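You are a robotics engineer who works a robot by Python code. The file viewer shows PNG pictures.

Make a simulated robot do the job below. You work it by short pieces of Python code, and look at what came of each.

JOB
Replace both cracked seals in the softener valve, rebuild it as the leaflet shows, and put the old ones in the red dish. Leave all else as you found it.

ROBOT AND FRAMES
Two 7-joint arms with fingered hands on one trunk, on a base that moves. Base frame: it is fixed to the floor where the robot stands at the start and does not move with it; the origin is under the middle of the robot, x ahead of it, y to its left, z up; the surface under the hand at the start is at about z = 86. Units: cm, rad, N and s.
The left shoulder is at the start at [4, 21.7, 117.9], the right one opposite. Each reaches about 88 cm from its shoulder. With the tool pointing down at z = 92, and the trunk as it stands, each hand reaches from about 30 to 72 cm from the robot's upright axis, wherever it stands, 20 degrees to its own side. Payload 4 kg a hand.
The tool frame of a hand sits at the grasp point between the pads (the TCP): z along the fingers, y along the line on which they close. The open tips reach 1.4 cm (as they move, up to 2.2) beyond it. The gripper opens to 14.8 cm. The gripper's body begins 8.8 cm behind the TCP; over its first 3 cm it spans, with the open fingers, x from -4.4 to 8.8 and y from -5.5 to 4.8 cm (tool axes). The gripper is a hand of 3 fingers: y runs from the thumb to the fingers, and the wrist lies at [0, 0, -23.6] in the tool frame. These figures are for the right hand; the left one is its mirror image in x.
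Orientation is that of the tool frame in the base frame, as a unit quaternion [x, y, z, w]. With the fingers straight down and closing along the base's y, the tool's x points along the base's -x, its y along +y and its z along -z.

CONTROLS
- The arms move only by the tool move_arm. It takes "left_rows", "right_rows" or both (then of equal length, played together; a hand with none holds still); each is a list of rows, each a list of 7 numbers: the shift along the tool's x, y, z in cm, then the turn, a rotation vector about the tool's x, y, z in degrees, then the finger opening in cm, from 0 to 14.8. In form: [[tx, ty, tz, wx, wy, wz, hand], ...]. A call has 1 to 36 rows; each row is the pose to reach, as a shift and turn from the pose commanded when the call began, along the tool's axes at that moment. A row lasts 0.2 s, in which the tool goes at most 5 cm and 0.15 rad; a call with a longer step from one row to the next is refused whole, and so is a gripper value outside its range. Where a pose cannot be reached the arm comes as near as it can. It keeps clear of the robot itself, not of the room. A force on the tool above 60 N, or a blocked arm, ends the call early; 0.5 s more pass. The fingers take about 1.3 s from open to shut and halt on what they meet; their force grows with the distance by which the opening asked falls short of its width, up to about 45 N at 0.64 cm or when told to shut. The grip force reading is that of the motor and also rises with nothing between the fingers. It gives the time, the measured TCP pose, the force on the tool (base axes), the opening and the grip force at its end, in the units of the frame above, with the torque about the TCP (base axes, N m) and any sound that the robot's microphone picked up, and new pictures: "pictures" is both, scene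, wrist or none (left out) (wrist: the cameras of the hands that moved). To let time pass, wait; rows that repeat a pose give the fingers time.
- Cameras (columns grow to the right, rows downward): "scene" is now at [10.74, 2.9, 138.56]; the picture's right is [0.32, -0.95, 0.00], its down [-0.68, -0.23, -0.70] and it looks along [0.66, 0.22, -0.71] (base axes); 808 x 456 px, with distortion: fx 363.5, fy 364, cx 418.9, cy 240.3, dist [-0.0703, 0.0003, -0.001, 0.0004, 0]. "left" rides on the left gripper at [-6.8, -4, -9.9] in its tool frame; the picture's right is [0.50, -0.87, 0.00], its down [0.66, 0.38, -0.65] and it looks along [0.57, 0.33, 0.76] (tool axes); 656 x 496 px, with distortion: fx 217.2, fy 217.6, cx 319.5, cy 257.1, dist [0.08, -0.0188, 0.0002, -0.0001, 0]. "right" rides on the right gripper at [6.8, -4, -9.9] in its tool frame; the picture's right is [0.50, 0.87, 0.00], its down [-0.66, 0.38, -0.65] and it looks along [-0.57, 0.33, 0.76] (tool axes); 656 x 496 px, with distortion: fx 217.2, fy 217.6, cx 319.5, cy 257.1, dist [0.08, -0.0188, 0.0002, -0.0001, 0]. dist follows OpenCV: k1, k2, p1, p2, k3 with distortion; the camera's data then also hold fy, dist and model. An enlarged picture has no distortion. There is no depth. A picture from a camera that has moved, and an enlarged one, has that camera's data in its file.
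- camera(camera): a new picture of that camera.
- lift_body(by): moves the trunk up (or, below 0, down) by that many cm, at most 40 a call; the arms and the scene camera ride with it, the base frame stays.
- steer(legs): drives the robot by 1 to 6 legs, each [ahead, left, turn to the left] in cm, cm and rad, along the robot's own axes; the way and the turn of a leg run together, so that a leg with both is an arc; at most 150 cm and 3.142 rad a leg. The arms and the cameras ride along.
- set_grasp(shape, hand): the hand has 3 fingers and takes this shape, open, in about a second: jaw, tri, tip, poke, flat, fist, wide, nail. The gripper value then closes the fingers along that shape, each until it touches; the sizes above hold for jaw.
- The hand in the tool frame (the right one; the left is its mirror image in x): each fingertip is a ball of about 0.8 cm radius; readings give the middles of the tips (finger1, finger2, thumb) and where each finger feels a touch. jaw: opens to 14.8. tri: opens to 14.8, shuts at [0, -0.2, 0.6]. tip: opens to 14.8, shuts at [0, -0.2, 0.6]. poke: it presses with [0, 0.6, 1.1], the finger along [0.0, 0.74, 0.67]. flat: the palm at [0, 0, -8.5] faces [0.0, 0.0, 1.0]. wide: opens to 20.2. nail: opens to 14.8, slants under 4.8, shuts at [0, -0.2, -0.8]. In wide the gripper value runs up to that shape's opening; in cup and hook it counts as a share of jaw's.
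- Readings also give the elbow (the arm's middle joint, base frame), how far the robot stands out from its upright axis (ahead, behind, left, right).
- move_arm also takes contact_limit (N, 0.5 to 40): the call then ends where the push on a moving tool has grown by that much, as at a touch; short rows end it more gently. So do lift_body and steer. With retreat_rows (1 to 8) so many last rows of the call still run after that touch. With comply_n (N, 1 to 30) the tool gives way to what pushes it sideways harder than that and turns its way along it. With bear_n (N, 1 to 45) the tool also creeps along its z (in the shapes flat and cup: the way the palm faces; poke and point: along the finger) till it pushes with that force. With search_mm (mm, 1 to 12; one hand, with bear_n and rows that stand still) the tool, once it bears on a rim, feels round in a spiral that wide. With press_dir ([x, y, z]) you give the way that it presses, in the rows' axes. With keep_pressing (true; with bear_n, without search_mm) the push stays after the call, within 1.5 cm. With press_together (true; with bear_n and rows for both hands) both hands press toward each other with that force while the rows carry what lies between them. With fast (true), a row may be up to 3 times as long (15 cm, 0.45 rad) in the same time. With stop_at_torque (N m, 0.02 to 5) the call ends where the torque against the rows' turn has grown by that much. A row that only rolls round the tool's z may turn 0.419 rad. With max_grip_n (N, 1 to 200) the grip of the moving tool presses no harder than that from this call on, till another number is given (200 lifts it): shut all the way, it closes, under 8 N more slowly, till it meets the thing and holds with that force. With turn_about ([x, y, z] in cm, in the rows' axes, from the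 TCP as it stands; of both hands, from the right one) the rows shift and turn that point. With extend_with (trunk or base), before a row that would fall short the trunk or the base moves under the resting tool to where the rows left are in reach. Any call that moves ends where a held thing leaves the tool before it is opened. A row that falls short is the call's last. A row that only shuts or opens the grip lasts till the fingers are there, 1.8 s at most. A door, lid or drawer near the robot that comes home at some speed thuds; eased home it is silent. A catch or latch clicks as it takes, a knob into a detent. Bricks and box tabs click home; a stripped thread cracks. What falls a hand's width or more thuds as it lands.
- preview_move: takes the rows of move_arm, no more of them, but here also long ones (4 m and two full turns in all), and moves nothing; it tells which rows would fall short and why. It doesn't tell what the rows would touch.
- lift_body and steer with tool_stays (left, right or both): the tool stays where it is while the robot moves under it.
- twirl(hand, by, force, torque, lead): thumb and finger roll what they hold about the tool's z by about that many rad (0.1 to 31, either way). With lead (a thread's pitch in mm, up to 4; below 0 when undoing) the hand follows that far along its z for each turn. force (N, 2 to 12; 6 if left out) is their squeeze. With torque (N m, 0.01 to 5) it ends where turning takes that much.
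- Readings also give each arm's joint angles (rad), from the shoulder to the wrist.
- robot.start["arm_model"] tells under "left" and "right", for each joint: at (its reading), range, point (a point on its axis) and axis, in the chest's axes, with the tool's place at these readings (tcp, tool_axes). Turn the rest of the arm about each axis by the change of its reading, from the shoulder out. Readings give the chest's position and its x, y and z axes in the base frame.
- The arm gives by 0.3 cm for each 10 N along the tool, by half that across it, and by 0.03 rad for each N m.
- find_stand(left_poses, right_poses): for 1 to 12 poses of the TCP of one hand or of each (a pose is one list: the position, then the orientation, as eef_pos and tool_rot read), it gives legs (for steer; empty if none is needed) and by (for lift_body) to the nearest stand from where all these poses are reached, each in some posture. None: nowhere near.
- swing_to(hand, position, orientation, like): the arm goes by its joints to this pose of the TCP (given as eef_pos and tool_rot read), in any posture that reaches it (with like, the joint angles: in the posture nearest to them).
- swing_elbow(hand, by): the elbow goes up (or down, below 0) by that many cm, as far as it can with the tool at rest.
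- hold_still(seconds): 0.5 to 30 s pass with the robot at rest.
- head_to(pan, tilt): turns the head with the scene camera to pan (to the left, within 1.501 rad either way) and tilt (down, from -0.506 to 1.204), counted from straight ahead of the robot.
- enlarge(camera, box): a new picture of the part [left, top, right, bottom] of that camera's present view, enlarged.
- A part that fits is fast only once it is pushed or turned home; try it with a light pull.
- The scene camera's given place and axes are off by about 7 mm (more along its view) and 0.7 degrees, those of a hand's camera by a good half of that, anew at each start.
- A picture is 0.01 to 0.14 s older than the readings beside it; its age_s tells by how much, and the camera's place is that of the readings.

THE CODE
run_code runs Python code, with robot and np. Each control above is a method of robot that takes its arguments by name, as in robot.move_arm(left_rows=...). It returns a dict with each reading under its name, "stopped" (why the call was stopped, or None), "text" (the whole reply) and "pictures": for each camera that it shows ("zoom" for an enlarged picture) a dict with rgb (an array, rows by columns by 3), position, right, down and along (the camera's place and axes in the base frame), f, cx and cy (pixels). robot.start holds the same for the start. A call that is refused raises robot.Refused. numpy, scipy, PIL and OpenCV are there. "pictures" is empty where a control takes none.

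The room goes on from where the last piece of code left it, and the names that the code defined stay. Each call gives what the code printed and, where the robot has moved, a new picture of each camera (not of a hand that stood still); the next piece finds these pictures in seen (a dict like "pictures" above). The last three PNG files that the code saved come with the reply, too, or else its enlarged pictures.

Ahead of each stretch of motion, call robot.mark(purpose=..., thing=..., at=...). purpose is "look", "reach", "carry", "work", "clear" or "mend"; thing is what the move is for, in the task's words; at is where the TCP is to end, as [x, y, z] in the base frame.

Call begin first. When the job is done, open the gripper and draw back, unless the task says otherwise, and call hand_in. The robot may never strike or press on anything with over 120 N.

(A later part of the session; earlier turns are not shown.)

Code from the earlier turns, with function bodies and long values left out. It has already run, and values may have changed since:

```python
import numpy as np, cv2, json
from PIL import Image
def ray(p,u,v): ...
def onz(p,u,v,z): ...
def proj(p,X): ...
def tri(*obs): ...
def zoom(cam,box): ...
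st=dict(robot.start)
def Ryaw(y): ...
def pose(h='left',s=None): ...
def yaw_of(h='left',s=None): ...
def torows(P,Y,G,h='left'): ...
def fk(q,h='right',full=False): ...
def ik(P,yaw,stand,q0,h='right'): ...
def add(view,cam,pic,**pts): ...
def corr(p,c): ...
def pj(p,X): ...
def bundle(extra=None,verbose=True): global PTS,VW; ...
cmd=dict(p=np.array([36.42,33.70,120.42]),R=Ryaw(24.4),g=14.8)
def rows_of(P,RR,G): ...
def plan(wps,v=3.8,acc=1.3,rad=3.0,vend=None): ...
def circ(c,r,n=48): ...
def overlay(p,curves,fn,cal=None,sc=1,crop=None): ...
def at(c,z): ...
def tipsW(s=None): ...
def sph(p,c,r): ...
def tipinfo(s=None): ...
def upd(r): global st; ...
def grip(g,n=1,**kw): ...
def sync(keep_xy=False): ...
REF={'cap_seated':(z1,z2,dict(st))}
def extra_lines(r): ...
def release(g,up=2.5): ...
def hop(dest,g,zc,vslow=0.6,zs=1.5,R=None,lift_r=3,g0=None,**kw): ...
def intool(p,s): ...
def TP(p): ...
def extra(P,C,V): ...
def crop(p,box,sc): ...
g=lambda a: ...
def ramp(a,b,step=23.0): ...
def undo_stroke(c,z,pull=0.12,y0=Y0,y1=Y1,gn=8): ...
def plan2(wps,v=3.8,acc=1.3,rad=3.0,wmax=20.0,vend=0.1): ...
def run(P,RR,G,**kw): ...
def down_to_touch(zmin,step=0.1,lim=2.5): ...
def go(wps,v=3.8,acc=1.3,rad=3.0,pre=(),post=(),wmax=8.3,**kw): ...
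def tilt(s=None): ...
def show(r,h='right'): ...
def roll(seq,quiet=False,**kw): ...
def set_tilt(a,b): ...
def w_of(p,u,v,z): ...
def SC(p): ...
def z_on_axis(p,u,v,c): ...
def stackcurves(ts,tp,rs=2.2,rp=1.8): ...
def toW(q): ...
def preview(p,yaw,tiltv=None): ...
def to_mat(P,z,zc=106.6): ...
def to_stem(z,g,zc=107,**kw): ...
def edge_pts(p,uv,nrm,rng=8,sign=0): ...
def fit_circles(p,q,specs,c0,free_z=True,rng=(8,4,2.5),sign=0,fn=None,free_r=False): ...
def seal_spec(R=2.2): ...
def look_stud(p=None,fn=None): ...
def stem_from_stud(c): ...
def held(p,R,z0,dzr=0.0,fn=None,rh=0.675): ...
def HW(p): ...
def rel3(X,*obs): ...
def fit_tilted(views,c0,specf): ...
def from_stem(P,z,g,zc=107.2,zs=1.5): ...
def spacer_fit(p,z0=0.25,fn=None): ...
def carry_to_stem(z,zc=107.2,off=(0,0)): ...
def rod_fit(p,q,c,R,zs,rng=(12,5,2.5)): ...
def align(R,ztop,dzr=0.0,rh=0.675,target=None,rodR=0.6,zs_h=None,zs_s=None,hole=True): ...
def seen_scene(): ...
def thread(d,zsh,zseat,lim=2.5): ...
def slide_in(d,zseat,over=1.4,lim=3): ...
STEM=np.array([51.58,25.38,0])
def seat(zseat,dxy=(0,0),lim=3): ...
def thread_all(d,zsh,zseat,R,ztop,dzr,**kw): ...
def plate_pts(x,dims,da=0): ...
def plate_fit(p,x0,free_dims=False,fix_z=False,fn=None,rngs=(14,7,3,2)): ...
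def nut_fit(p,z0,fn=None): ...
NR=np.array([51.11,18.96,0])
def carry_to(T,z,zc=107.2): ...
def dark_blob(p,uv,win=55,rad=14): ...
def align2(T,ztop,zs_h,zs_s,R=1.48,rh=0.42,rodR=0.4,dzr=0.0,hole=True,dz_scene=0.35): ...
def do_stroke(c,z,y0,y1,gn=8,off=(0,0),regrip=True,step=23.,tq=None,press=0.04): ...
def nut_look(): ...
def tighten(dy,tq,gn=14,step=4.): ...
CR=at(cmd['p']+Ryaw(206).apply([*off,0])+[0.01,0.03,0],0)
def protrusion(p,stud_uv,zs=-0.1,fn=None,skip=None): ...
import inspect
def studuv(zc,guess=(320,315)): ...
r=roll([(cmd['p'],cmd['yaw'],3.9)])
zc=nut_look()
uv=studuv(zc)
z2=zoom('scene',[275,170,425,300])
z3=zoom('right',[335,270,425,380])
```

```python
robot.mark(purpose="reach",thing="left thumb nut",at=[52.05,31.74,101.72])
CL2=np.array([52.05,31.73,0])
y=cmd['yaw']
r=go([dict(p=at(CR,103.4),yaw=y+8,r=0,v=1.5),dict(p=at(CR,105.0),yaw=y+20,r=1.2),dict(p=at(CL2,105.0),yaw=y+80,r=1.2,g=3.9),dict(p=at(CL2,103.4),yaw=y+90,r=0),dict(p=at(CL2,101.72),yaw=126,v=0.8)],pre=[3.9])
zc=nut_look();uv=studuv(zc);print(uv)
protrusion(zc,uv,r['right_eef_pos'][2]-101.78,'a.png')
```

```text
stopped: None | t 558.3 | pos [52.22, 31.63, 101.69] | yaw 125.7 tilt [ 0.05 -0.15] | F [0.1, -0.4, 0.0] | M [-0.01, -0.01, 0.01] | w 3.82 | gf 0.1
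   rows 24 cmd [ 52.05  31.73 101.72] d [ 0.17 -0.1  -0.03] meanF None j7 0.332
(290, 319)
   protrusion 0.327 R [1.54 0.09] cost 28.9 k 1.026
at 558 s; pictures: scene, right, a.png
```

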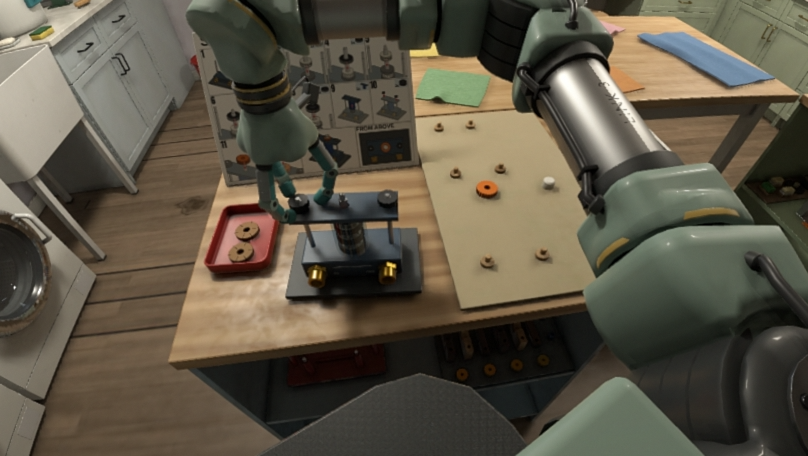

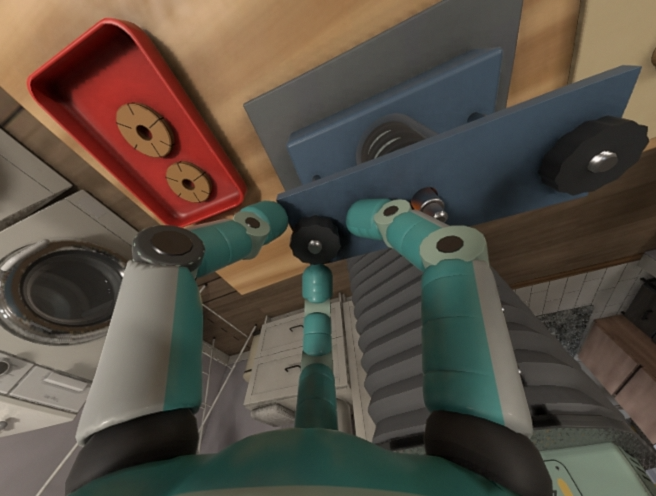

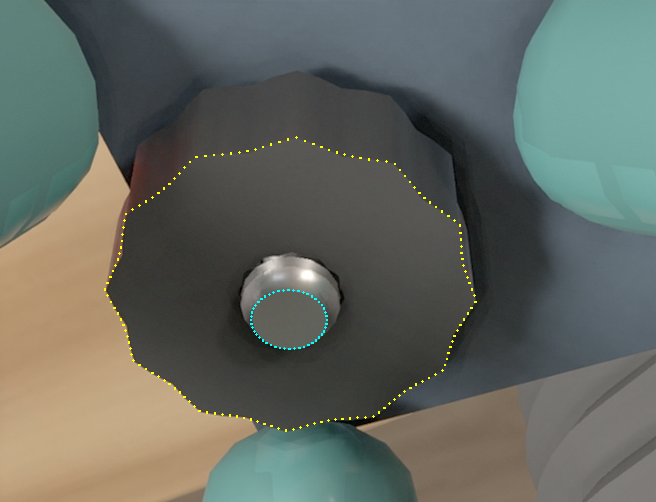

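```python
robot.mark(purpose="work",thing="left thumb nut",at=[52.05,31.75,101.7])
r=roll([(cmd['p']+[-0.1,0.09,0],cmd['yaw'],0)],max_grip_n=16)
r=tighten(70,0.16,gn=16,step=3.)
zc=nut_look()
```

```text
stopped: None | t 559.1 | pos [51.99, 31.81, 101.61] | yaw 125.7 tilt [ 0.05 -0.15] | F [0.9, 0.1, 0.3] | M [0.01, 0.02, -0.02] | w 2.44 | gf 5.1
   rows 1 cmd [ 51.95  31.82 101.72] d [ 0.04 -0.01 -0.11] meanF None j7 0.335
stopped: stopped in row 7 (right hand): the torqu | t 561.3 | pos [52.17, 31.81, 101.64] | yaw 109.6 tilt [ 0.22 -0.29] | F [2.0, 1.5, -0.7] | M [-0.01, -0.02, 0.16] | w 2.38 | gf 16.5
   rows 26 cmd [ 51.95  31.82 101.72] d [ 0.22 -0.01 -0.08] meanF None j7 0.607
   >> ['stopped in row 7 (right hand): the torque grew by the amount asked; the commanded pose is now the measured one']
at 561 s; pictures: scene, right, a.png
```

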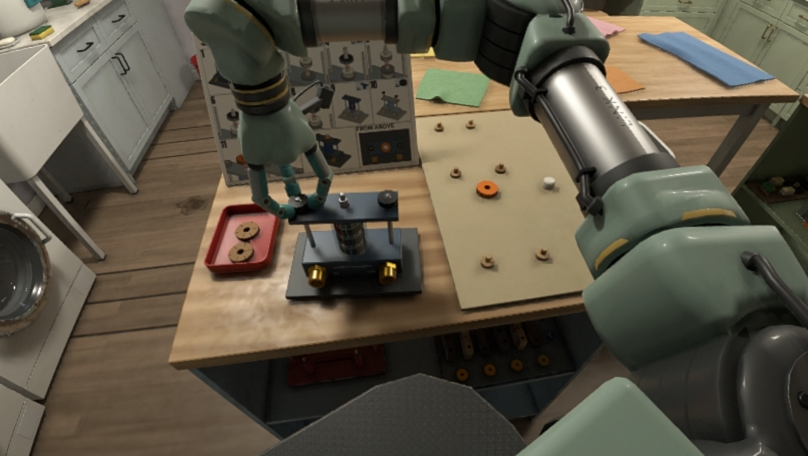

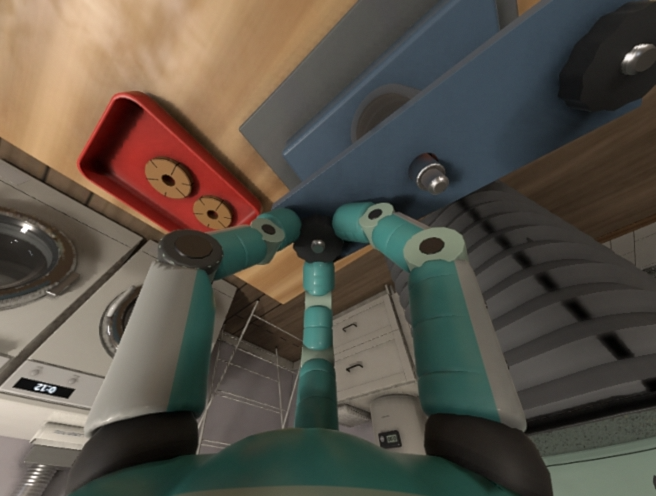

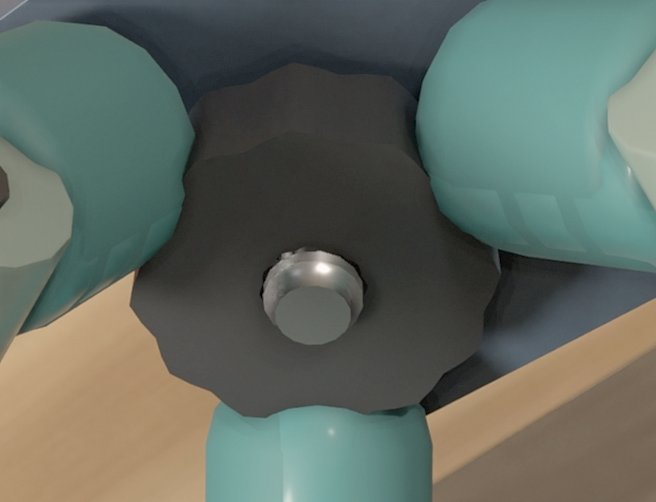

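```python
sync();set_tilt(*tilt(st))
robot.mark(purpose="clear",thing="left thumb nut",at=[52.07,31.77,104.5])
G=np.array([66.0,-1.5,0])
r=roll([(at(CL2,101.72),cmd['yaw'],3.9)]*2,quiet=True)
robot.mark(purpose="reach",thing="orange gear",at=[66.0,-1.5,88.44])
r=go([dict(p=at(CL2,103.6),r=0,v=2.0),dict(p=at(CL2,107.0),r=2.5,yaw=106),dict(p=at(G,107.0),g=5.6,yaw=86,r=7),dict(p=at(G,90.0),r=0),dict(p=at(G,88.44),v=0.5)])
zc=zoom('right',[255,175,385,295]);Image.fromarray(g(zc['rgb'])).save('a.png')
```

```text
stopped: None | t 567.0 | pos [65.86, -1.55, 88.46] | yaw 85.9 tilt [-0.16  0.01] | F [-0.6, 0.3, 1.9] | M [-0.04, 0.03, 0.03] | w 5.44 | gf 0.0
   rows 22 cmd [66.   -1.5  88.44] d [-0.14 -0.05  0.02] meanF None j7 0.319
at 567 s; pictures: scene, right, a.png
```

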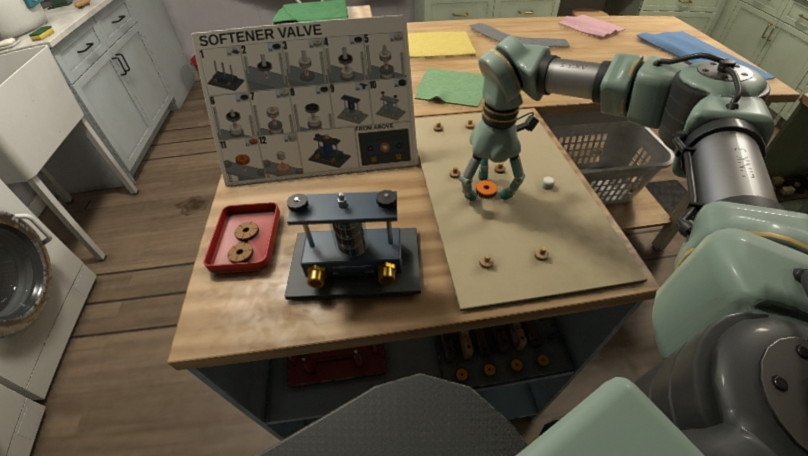

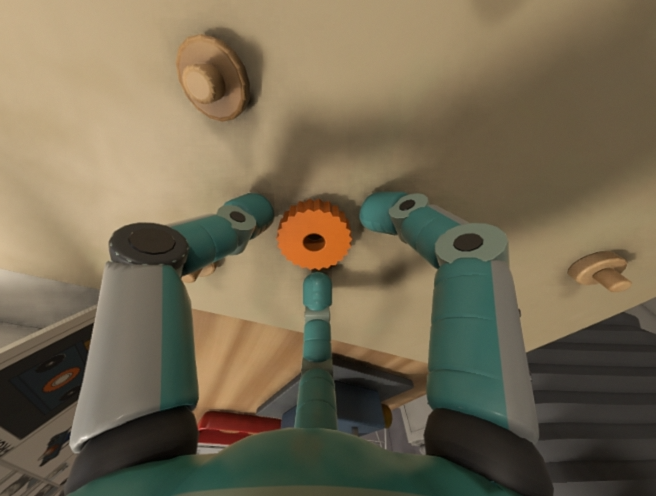

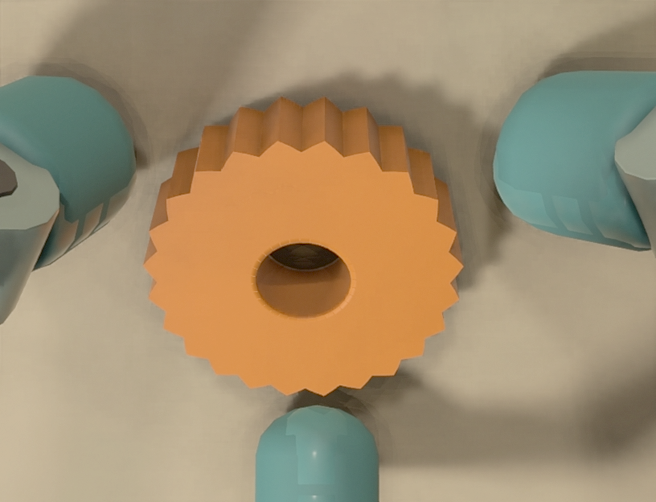

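```python
r=roll([(cmd['p']+[0.14,0.05,0.0],86,0),(cmd['p']+[0.14,0.05,0.0],86,0)],max_grip_n=10);tipinfo()
zc=zoom('right',[255,175,385,295]);Image.fromarray(g(zc['rgb'])).save('b.png')
assert 3.6<r['right_grip_width']<4.8
robot.mark(purpose="carry",thing="orange gear",at=[51.56,25.38,101.6])
r=carry_to_stem(104.6)
tipinfo()
zc=zoom('right',[255,165,385,285]);Image.fromarray(g(zc['rgb'])).save('a.png')
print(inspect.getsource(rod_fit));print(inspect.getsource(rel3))
```

```text
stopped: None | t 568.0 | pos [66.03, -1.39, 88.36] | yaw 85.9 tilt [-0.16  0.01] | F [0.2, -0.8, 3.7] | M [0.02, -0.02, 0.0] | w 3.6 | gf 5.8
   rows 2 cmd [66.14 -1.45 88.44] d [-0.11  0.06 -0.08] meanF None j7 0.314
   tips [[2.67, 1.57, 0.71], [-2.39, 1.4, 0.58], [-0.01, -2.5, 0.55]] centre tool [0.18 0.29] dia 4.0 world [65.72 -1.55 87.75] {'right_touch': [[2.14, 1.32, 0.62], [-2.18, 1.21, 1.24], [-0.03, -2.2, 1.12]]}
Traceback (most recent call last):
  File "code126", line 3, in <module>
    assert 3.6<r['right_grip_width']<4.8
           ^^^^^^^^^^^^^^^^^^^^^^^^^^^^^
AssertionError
at 568 s; pictures: scene, right, b.png
```

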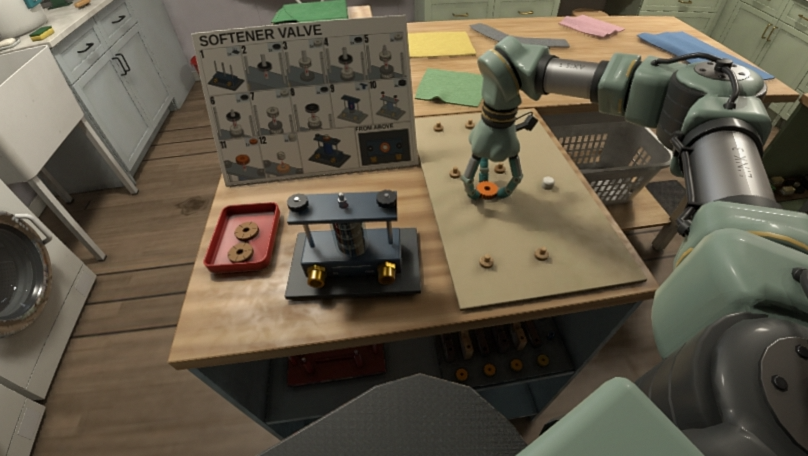

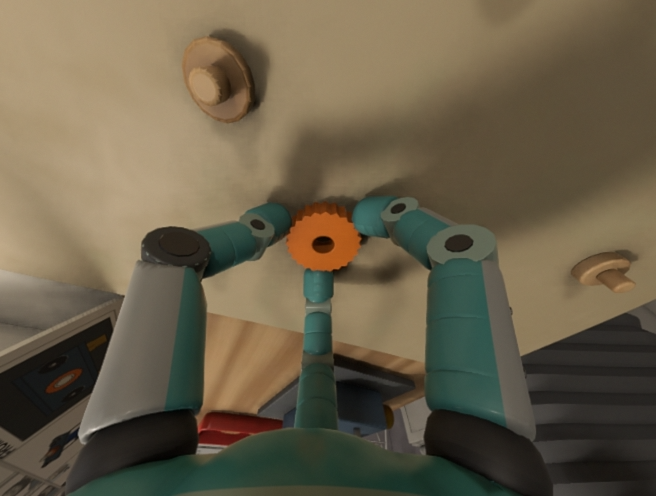

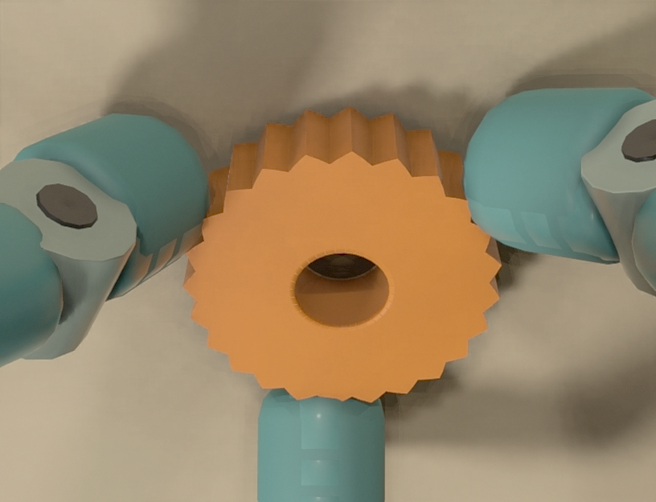

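```python
robot.mark(purpose="carry",thing="orange gear",at=[51.56,25.38,101.6])
T=STEM+[0.2,0.1,0]
r=go([dict(p=cmd['p']+[0,0,2.0],v=1.0,r=0),dict(p=at(cmd['p'],107.2),r=7),dict(p=at(T,107.2),r=2.0),dict(p=at(T,105.3),v=1.2,r=0),dict(p=at(T,104.7),v=0.25)],pre=[0])
tipinfo()
zc=zoom('right',[255,165,385,285]);Image.fromarray(g(zc['rgb'])).save('a.png')
z2=zoom('scene',[300,165,390,235]);Image.fromarray(g(z2['rgb'])).save('b.png')
```

```text
stopped: None | t 572.7 | pos [51.8, 25.46, 104.49] | yaw 86.0 tilt [0.01 0.16] | F [1.2, 0.9, -0.4] | M [0.02, -0.01, -0.01] | w 3.79 | gf 7.6
   rows 21 cmd [ 51.78  25.48 104.7 ] d [ 0.02 -0.02 -0.21] meanF None j7 0.958
   tips [[2.63, 1.53, 0.52], [-2.32, 1.28, 0.54], [-0.04, -2.45, 0.59]] centre tool [0.21 0.27] dia 3.86 world [ 51.52  25.27 103.94] {'right_touch': [[2.12, 1.19, 0.56], [-1.74, 1.11, 0.49], [-0.02, -1.87, 0.62]]}
at 573 s; pictures: scene, right, a.png, b.png
```

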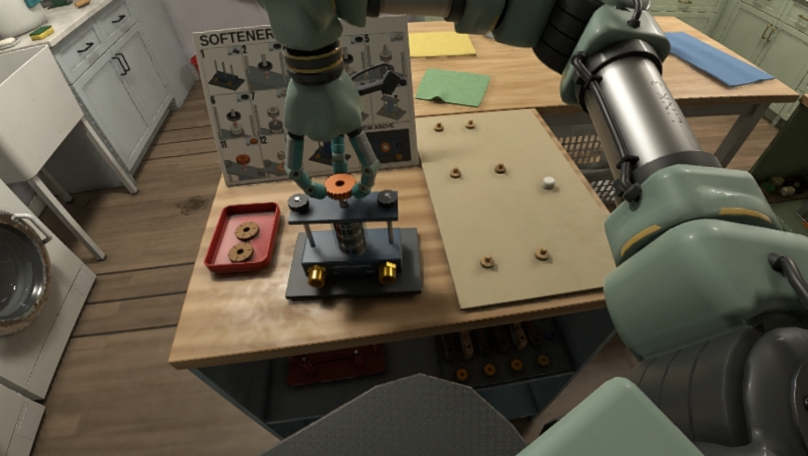

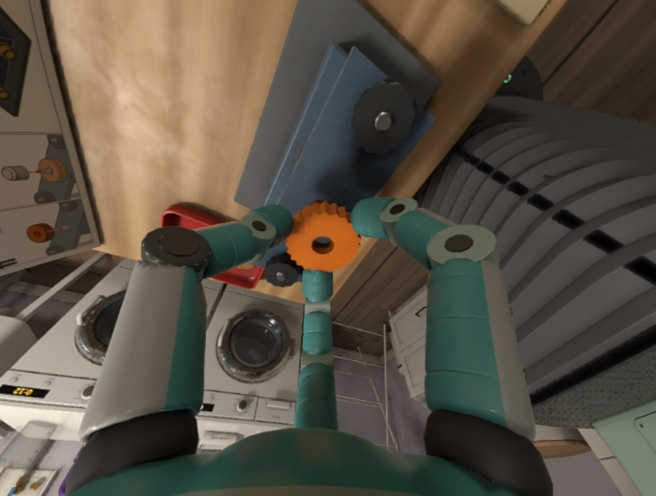

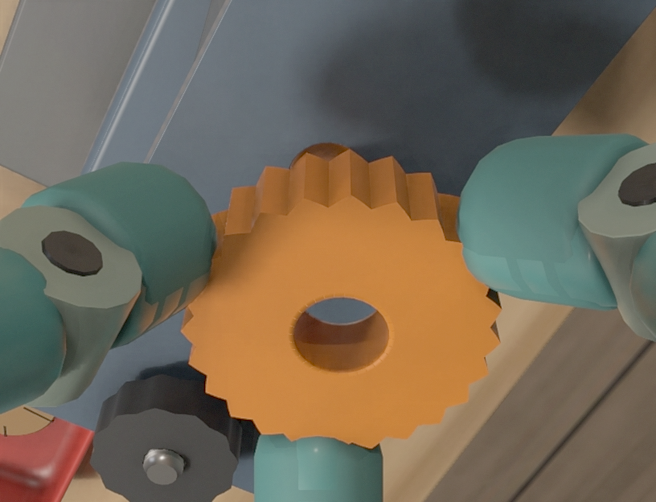

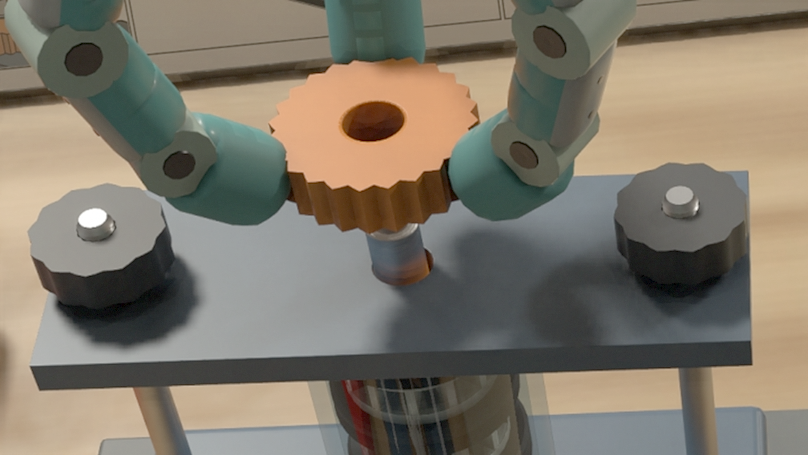

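```python
def stud_fit(p,q,c,fn=None,r_=0.3):
    cs,k,e=fit_circles(p,q,[(r_,0,np.arange(0,360,7.5))],c,free_z=False,free_r=True,rng=(10,6,3),fn=fn);return cs,k,e
pR=zoom('right',[360,100,406,140]);Image.fromarray(g(pR['rgb'])).save('c.png')
qh=HW(zc);qs=SC(z2)
ch,k,e=fit_circles(zc,qh,[(0.72,0,np.arange(0,360,7.5))],onz(qh,342,333,104.4),free_z=False,free_r=True,rng=(6,4,3));print(ch,k,e)
cs_,k,e=fit_circles(z2,qs,[(0.72,0,np.arange(0,360,7.5))],onz(qs,373,121,104.4),free_z=False,free_r=True,rng=(6,4,3));print(cs_,k,e)
sLh=stud_fit(zc,qh,onz(qh,162,466,101.78));print('L hand',sLh)
sLs=stud_fit(z2,qs,onz(qs,94,219,101.78));print('L scene',sLs)
sRs=stud_fit(z2,qs,onz(qs,679,195,101.78));print('R scene',sRs)
print(pj(HW(pR),at(NR,101.78)))
c,n3,mk,e1,k1=rod_fit(z2,qs,STEM,0.6,np.linspace(100.4,101.1,10));print('stem scene',c,n3,e1,k1)
```

```text
[ 51.47  25.28 104.4 ] 0.9187113387360275 0.22384974557995366
[ 51.5   25.23 104.4 ] 0.9024913387956459 0.19328467872987248
L hand (array([ 52.24,  31.54, 101.78]), np.float64(1.3927472565830923), 0.5850793978184378)
L scene (array([ 52.22,  31.77, 101.78]), np.float64(1.0452332969506934), 0.23885773895411644)
R scene (array([ 51.25,  18.91, 101.78]), np.float64(1.0230455196682537), 0.07227328091525653)
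[370.59 305.07]
stem scene [51.59 25.32  0.  ] [-0.14  0.99  0.  ] 0.13066950681243727 0.9860201266828952
at 573 s; pictures: c.png
```

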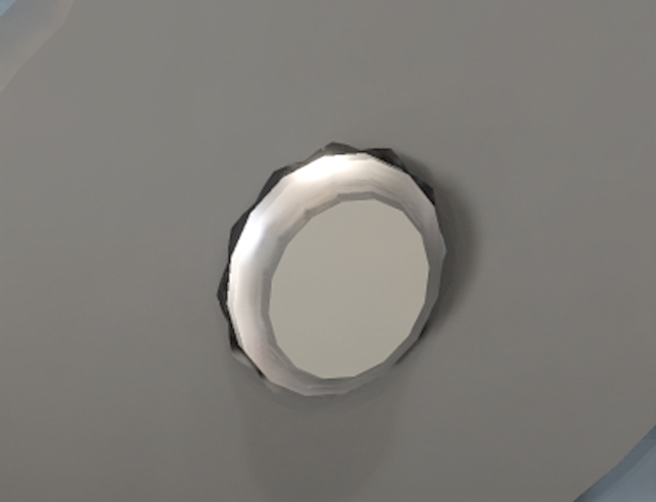

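```python
pL=zoom('right',[266,257,300,291])
sR=stud_fit(pR,HW(pR),onz(HW(pR),350,286,101.78));print(sR)
uvL=pj(HW(pL),onz(qh,162,469,101.78));print(uvL)
sL=stud_fit(pL,HW(pL),onz(qh,162,469,101.78),fn='c.png');print(sL)
mid=(sR[0]+sL[0])/2;print('mid hand',mid,'dist',np.linalg.norm(sR[0]-sL[0]))
h=(mid-qh['position'])*[1,1,0];nh=np.array([-h[1],h[0],0])/np.linalg.norm(h)
print(nh,'lateral hand',nh@(mid-ch))
ns=n3;print('lateral scene',ns@(c-cs_))
d=np.linalg.solve(np.array([nh[:2],ns[:2]]),[nh@(mid-ch),ns@(c-cs_)]);print(d)
```

```text
(array([ 51.22,  18.96, 101.78]), np.float64(1.0001757874967732), 0.2845655178196724)
[292.53 298.72]
(array([ 52.21,  31.69, 101.78]), np.float64(0.9817078738329637), 1.0012861517030158)
mid hand [ 51.72  25.32 101.78] dist 12.773819318869277
[-0.9  -0.43  0.  ] lateral hand -0.2372171024512389
lateral scene 0.07687563664208574
[0.21 0.11]
at 573 s; pictures: c.png
```

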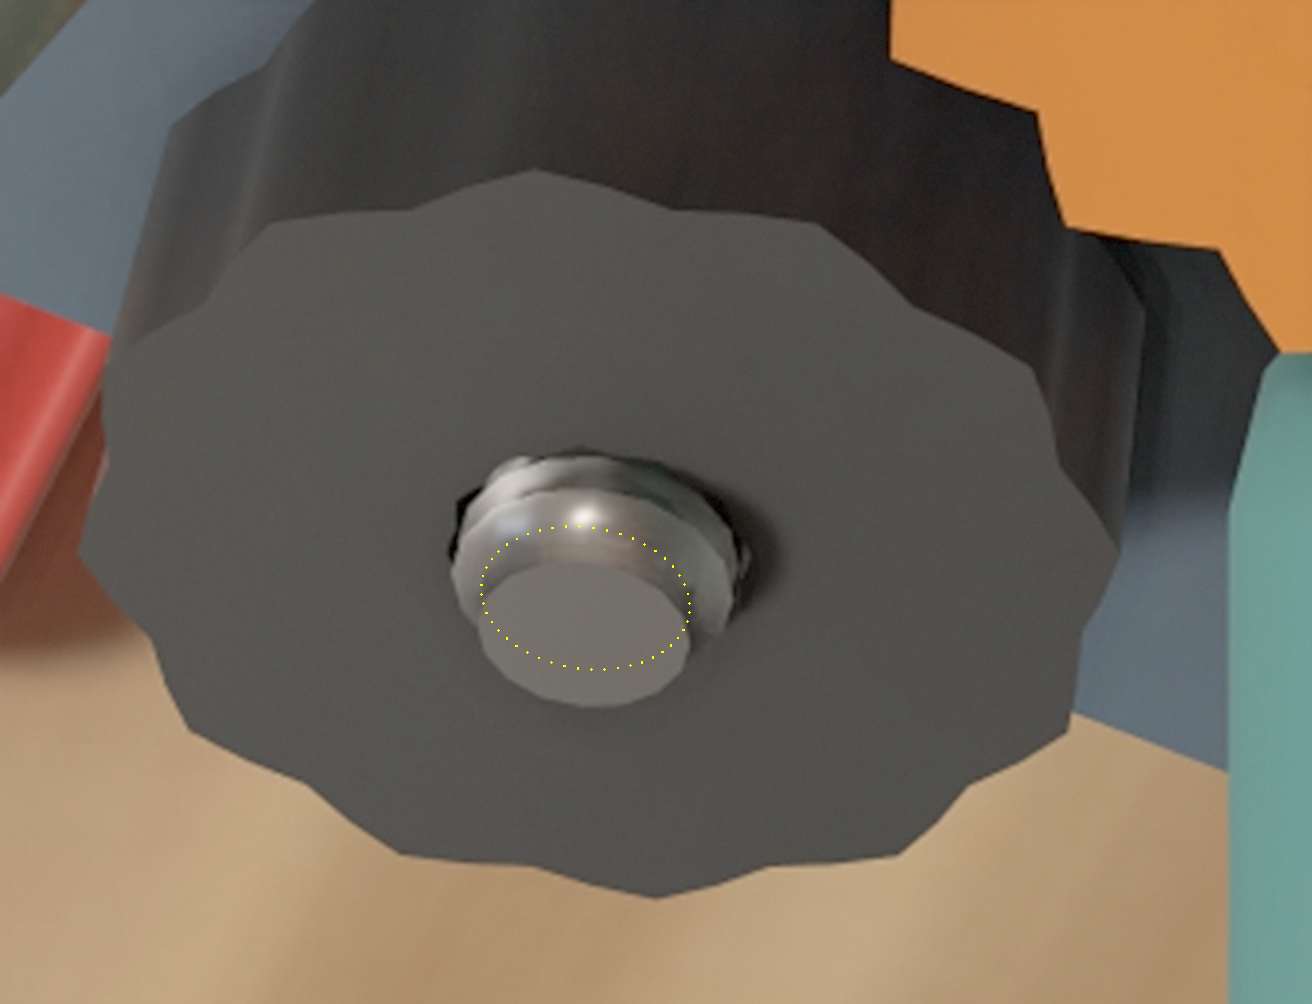

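```python
r=thread(np.array([0.19,0.10,0]),103.05,101.65)
tipinfo()
zc=zoom('right',[255,165,385,285]);Image.fromarray(g(zc['rgb'])).save('a.png')
z2=zoom('scene',[300,165,390,235]);Image.fromarray(g(z2['rgb'])).save('b.png')
```

```text
stopped: stopped in row 10 (right hand): the forc | t 575.1 | pos [51.78, 25.59, 102.54] | yaw 85.9 tilt [0.01 0.16] | F [0.8, -1.3, 1.2] | M [0.0, 0.03, -0.02] | w 3.87 | gf 8.7
   rows 17 cmd [ 51.97  25.58 101.25] d [-0.19  0.01  1.29] meanF None j7 0.981
   >> ["stopped in row 10 (right hand): the force on the tool changed by as much as was asked; the commanded pose now lies on the row's line, as far along as the tool got"]
   tips [[2.58, 1.55, 0.46], [-2.32, 1.28, 0.54], [-0.02, -2.36, 0.46]] centre tool [0.19 0.32] dia 3.78 world [ 51.45  25.42 102.05] {'right_touch': [[2.03, 1.27, 0.49], [-1.73, 1.08, 0.51], [0.05, -1.82, 0.47]]}
at 575 s; pictures: scene, right, a.png, b.png
```

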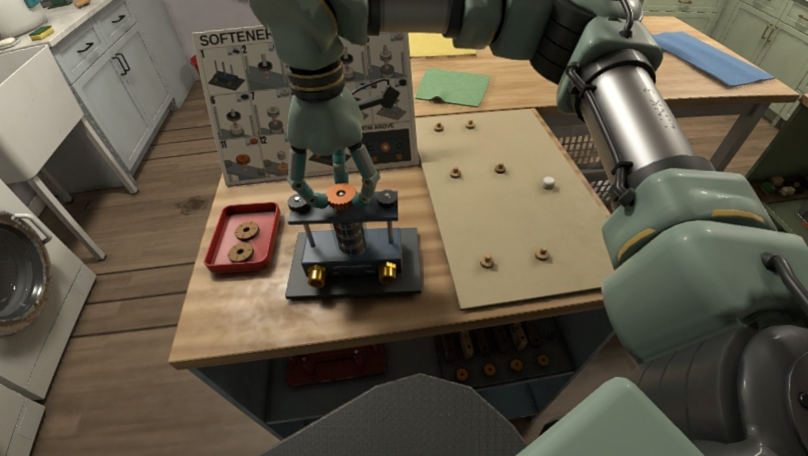

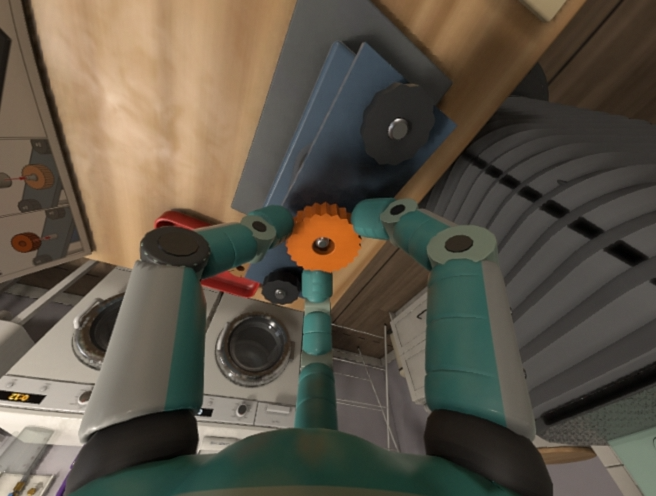

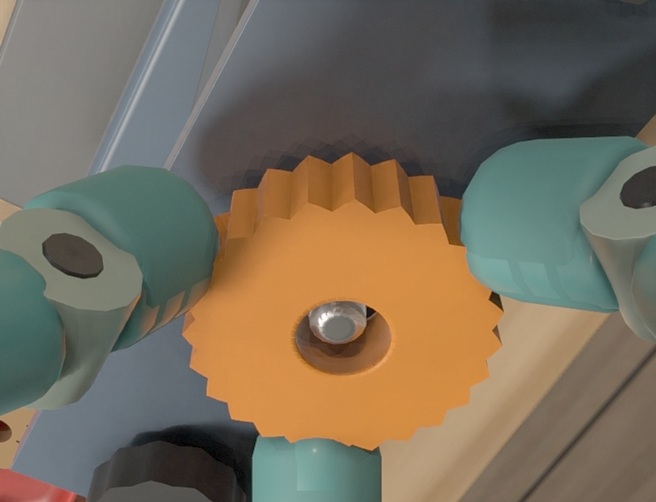

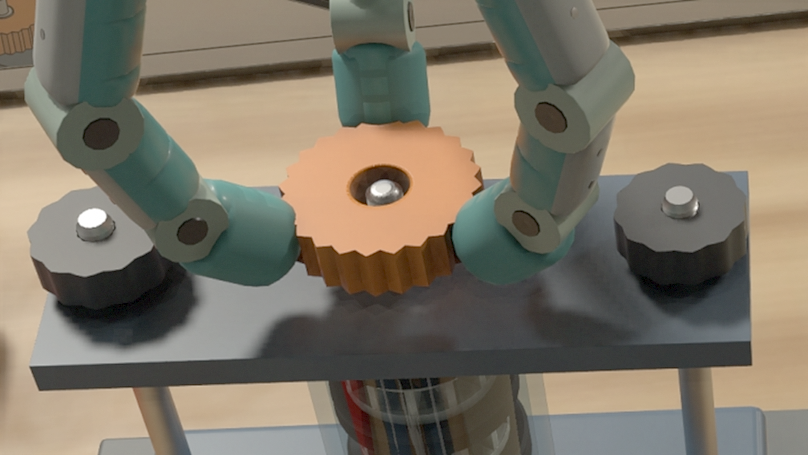

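```python
qh=HW(zc);qs=SC(z2)
print(rel3(at(STEM,102.4),(qh,(343,337),(339,326)),(qs,(379,186),(384,188))))
p1=zoom('right',[304,224,342,260]);Image.fromarray(g(p1['rgb'])).save('a.png')
p2=zoom('scene',[322,180,362,214]);Image.fromarray(g(p2['rgb'])).save('b.png')
print(REF['gear_seated'].__class__, len(REF['gear_seated']))
for x in REF['gear_seated']:
    print(type(x), x.keys() if hasattr(x,'keys') else x)
```

```text
(array([ 0.09, -0.07, -0.13]), array([ 0.4 , -0.5 , -0.88, -0.46]))
<class 'tuple'> 4
<class 'dict'> dict_keys(['position', 'right', 'down', 'along', 'f', 'cx', 'cy', 'age_s', 'rgb'])
<class 'NoneType'> None
<class 'dict'> dict_keys(['stopped', 'text', 'time_s', 'left_eef_pos', 'left_tool_rot', 'left_ft_force', 'left_moment', 'left_grip_width', 'left_grip_force', 'left_shape', 'left_fingertips', 'left_joint angles', 'left_elbow', 'right_eef_pos', 'right_tool_rot', 'right_ft_force', 'right_moment', 'right_grip_width', 'right_grip_force', 'right_shape', 'right_fingertips', 'right_touch', 'right_joint angles', 'right_elbow', "right joints allow a turn about the tool's z of", 'trunk travel left (down, up)', 'robot x, y, heading', 'stands out', 'chest position', 'chest axes', 'head pan, tilt', 'pictures'])
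<class 'numpy.ndarray'> [ 51.53  25.42 101.6 ]
at 575 s; pictures: a.png, b.png
```

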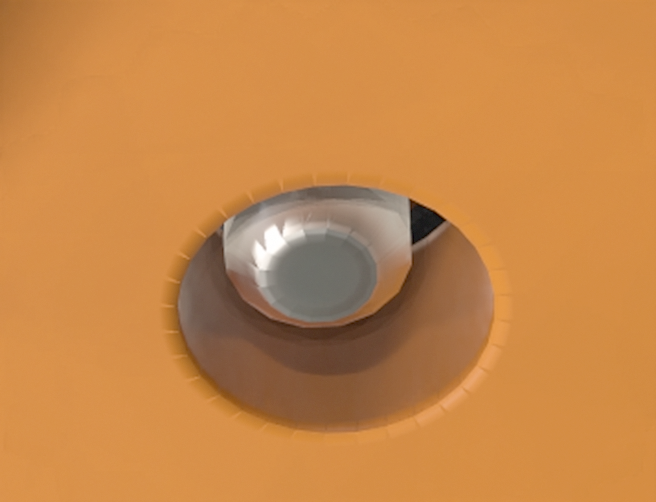

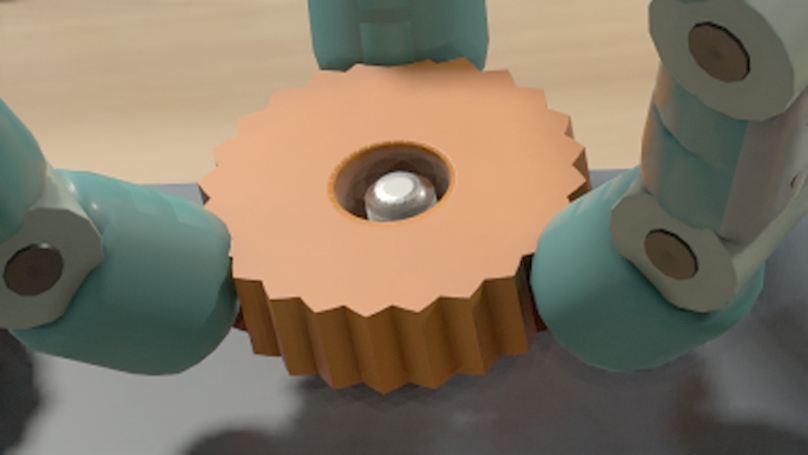

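```python
print(cmd['p'])
r=slide_in(np.array([0.10,-0.07,0]),101.55)
tipinfo()
zc=zoom('right',[255,165,385,285]);Image.fromarray(g(zc['rgb'])).save('a.png')
z2=zoom('scene',[300,165,390,235]);Image.fromarray(g(z2['rgb'])).save('b.png')
```

```text
[ 51.97  25.58 102.54]
stopped: stopped in row 12 (right hand): the forc | t 578.0 | pos [51.85, 25.51, 101.44] | yaw 86.0 tilt [0.01 0.16] | F [0.1, 0.0, 1.5] | M [-0.02, -0.02, 0.01] | w 3.75 | gf 9.9
   rows 12 cmd [ 52.07  25.51 101.15] d [-0.22  0.    0.29] meanF None j7 0.993
   >> ["stopped in row 12 (right hand): the force on the tool changed by as much as was asked; the commanded pose now lies on the row's line, as far along as the tool got"]
   tips [[2.61, 1.46, 0.55], [-2.2, 1.28, 0.44], [-0.02, -2.36, 0.46]] centre tool [0.25 0.27] dia 3.69 world [ 51.56  25.28 100.96] {'right_touch': [[2.14, 1.16, 0.62], [-1.7, 1.0, 0.63], [-0.04, -1.82, 0.43]]}
at 578 s; pictures: scene, right, a.png, b.png
```

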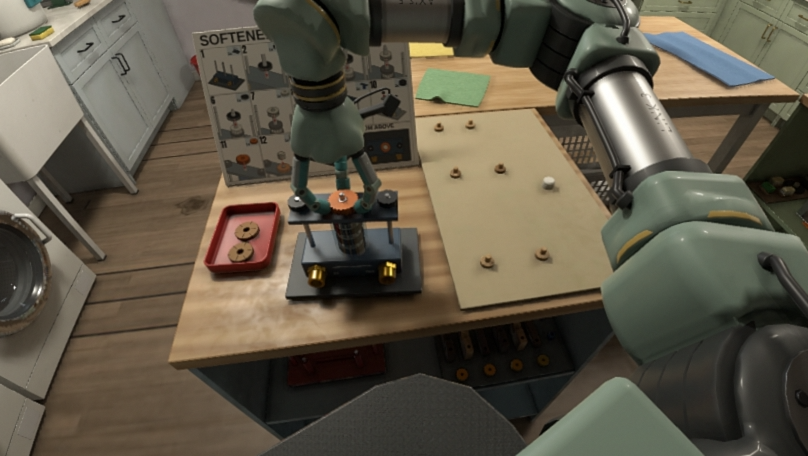

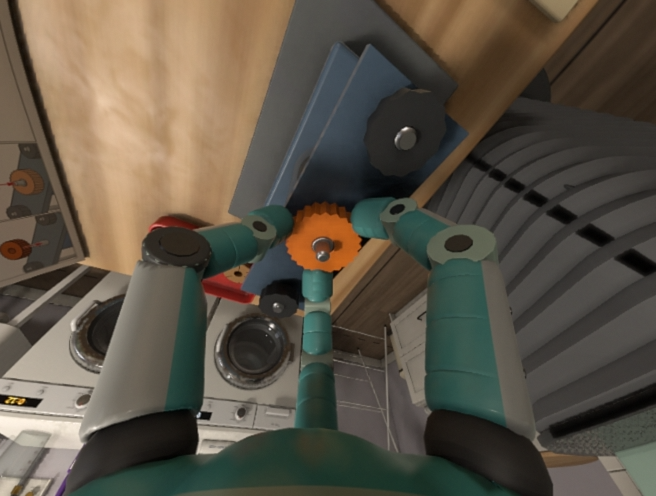

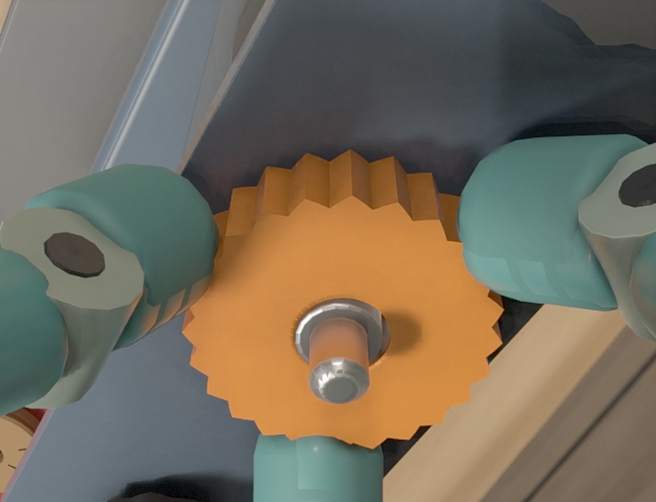

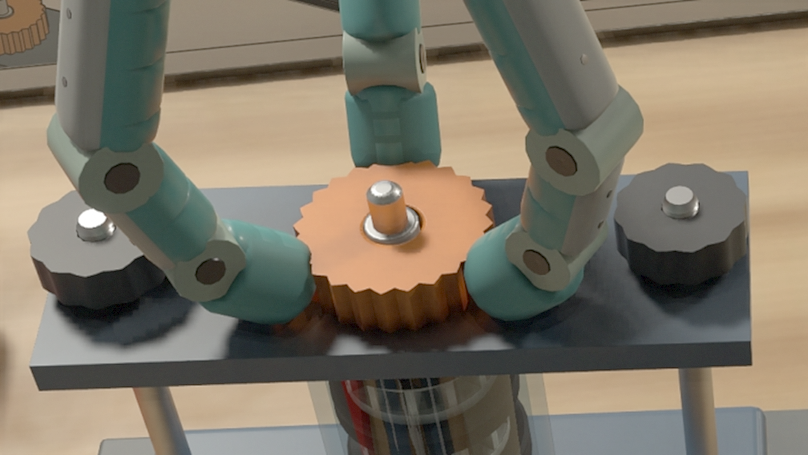

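```python
robot.mark(purpose="clear",thing="orange gear",at=[51.85,25.5,104.5])
r=roll([(cmd['p']+[0,0,0.08],86,5.2)]*2)
zc=zoom('right',[255,165,385,285]);Image.fromarray(g(zc['rgb'])).save('a.png')
Image.fromarray(g(REF['gear_seated'][0]['rgb'])).save('c.png')
z2=zoom('scene',[300,165,390,235]);Image.fromarray(g(z2['rgb'])).save('b.png')
```

```text
stopped: None | t 579.4 | pos [51.95, 25.58, 101.51] | yaw 86.0 tilt [0.01 0.16] | F [-0.2, -0.8, -0.2] | M [-0.03, -0.02, 0.01] | w 5.27 | gf 0.1
   rows 2 cmd [ 52.07  25.51 101.52] d [-0.12  0.07 -0.01] meanF None j7 0.993
at 579 s; pictures: scene, right, a.png, c.png, b.png
```

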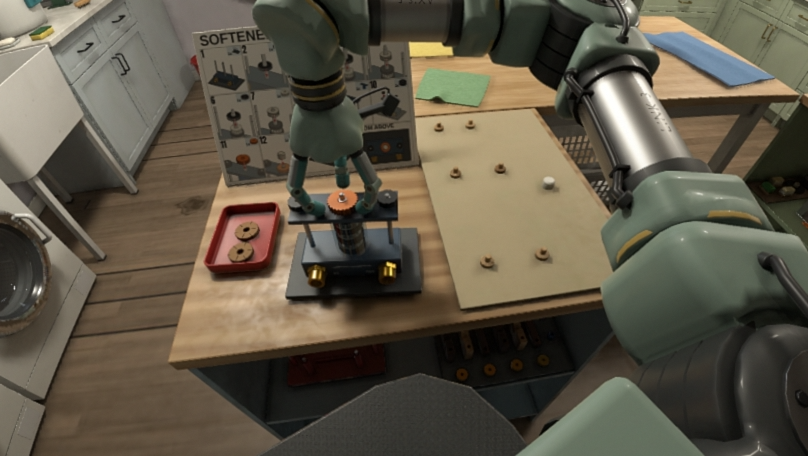

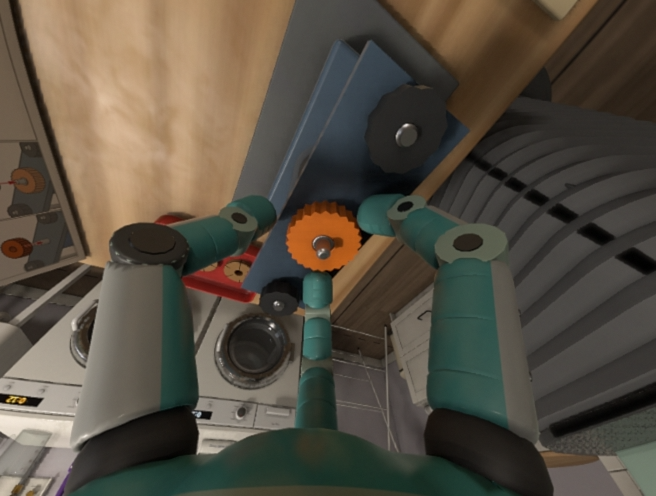

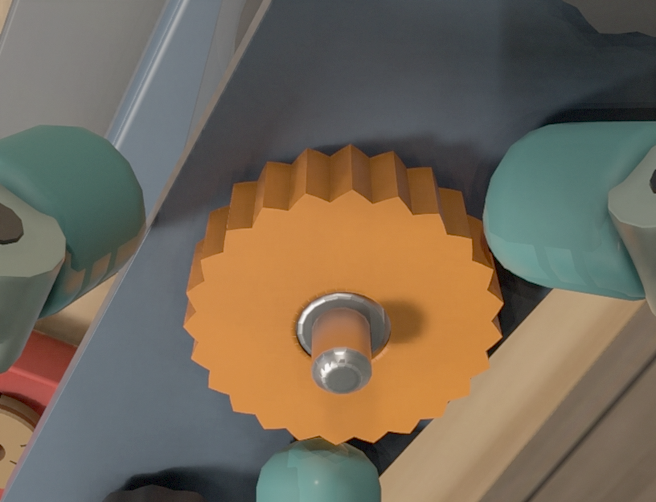

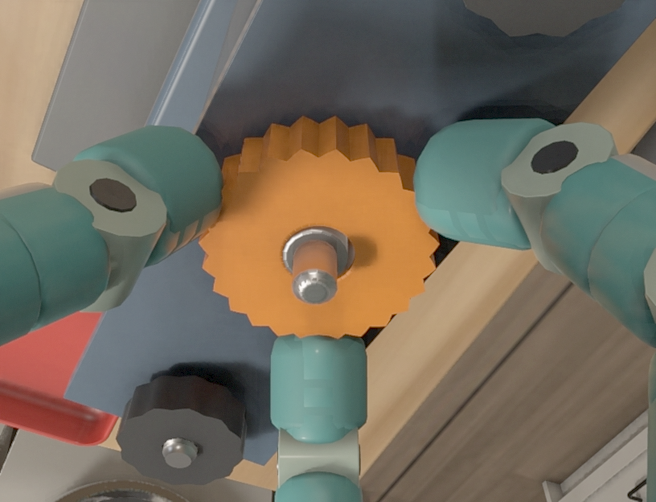

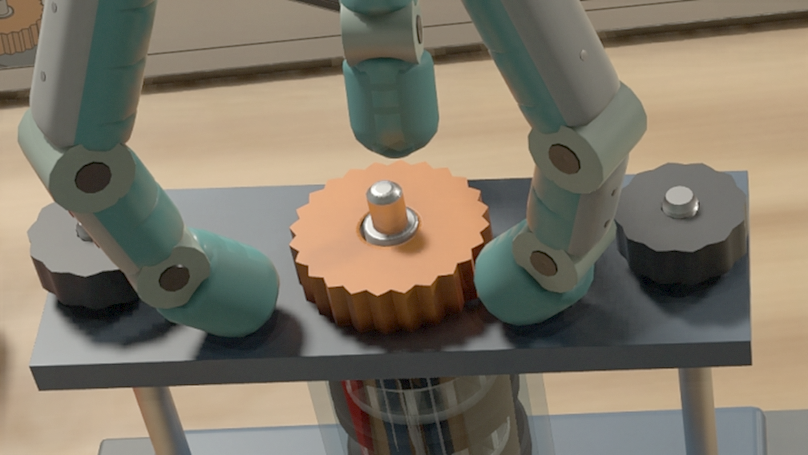

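```python
C=np.array([66.05,-14.92,0])
robot.mark(purpose="reach",thing="white cap",at=[66.05,-14.92,88.6])
S=np.array([51.68,25.38,0])
r=go([dict(p=at(S,101.7),r=0.15,v=0.5,g=5.4),dict(p=at(S,103.6),r=0,v=2.0),dict(p=at(S,107.0),r=2.5),dict(p=at(C,107.0),g=3.7,r=7),dict(p=at(C,90.6),r=0),dict(p=at(C,88.62),v=0.5)])
zc=zoom('right',[270,190,370,280]);Image.fromarray(g(zc['rgb'])).save('a.png')
Image.fromarray(g(REF['cap_seated'][0]['rgb'])).save('c.png')
print(REF['cap_seated'][2]['right_eef_pos'],REF['cap_seated'][2]['right_fingertips'],REF['cap_seated'][2]['right_touch'])
print(REF['cap_up'][2]['right_eef_pos'],REF['cap_up'][2]['right_fingertips'],REF['cap_up'][2]['right_touch'])
Image.fromarray(g(REF['cap_up'][0]['rgb'])).save('b.png')
```

```text
stopped: None | t 585.5 | pos [65.69, -14.97, 88.43] | yaw 86.1 tilt [-0.15  0.33] | F [-0.9, 0.2, 0.3] | M [0.02, 0.01, -0.03] | w 3.71 | gf 0.0
   rows 25 cmd [ 66.05 -14.92  88.62] d [-0.36 -0.05 -0.19] meanF None j7 -0.009
[51.57, 25.29, 103.1] [[1.41, 0.86, 0.52], [-1.58, 0.88, 0.48], [0.03, -1.62, 0.62]] [[0.9, 0.66, 0.41], [-1.15, 0.61, 0.54], [-0.12, -1.32, 0.62]]
[51.47, 25.41, 106.35] [[1.36, 0.79, 0.46], [-1.5, 0.9, 0.43], [0.03, -1.62, 0.62]] [[0.95, 0.5, 0.54], [-1.11, 0.58, 0.49], [-0.04, -1.27, 0.55]]
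at 585 s; pictures: scene, right, a.png, c.png, b.png
```

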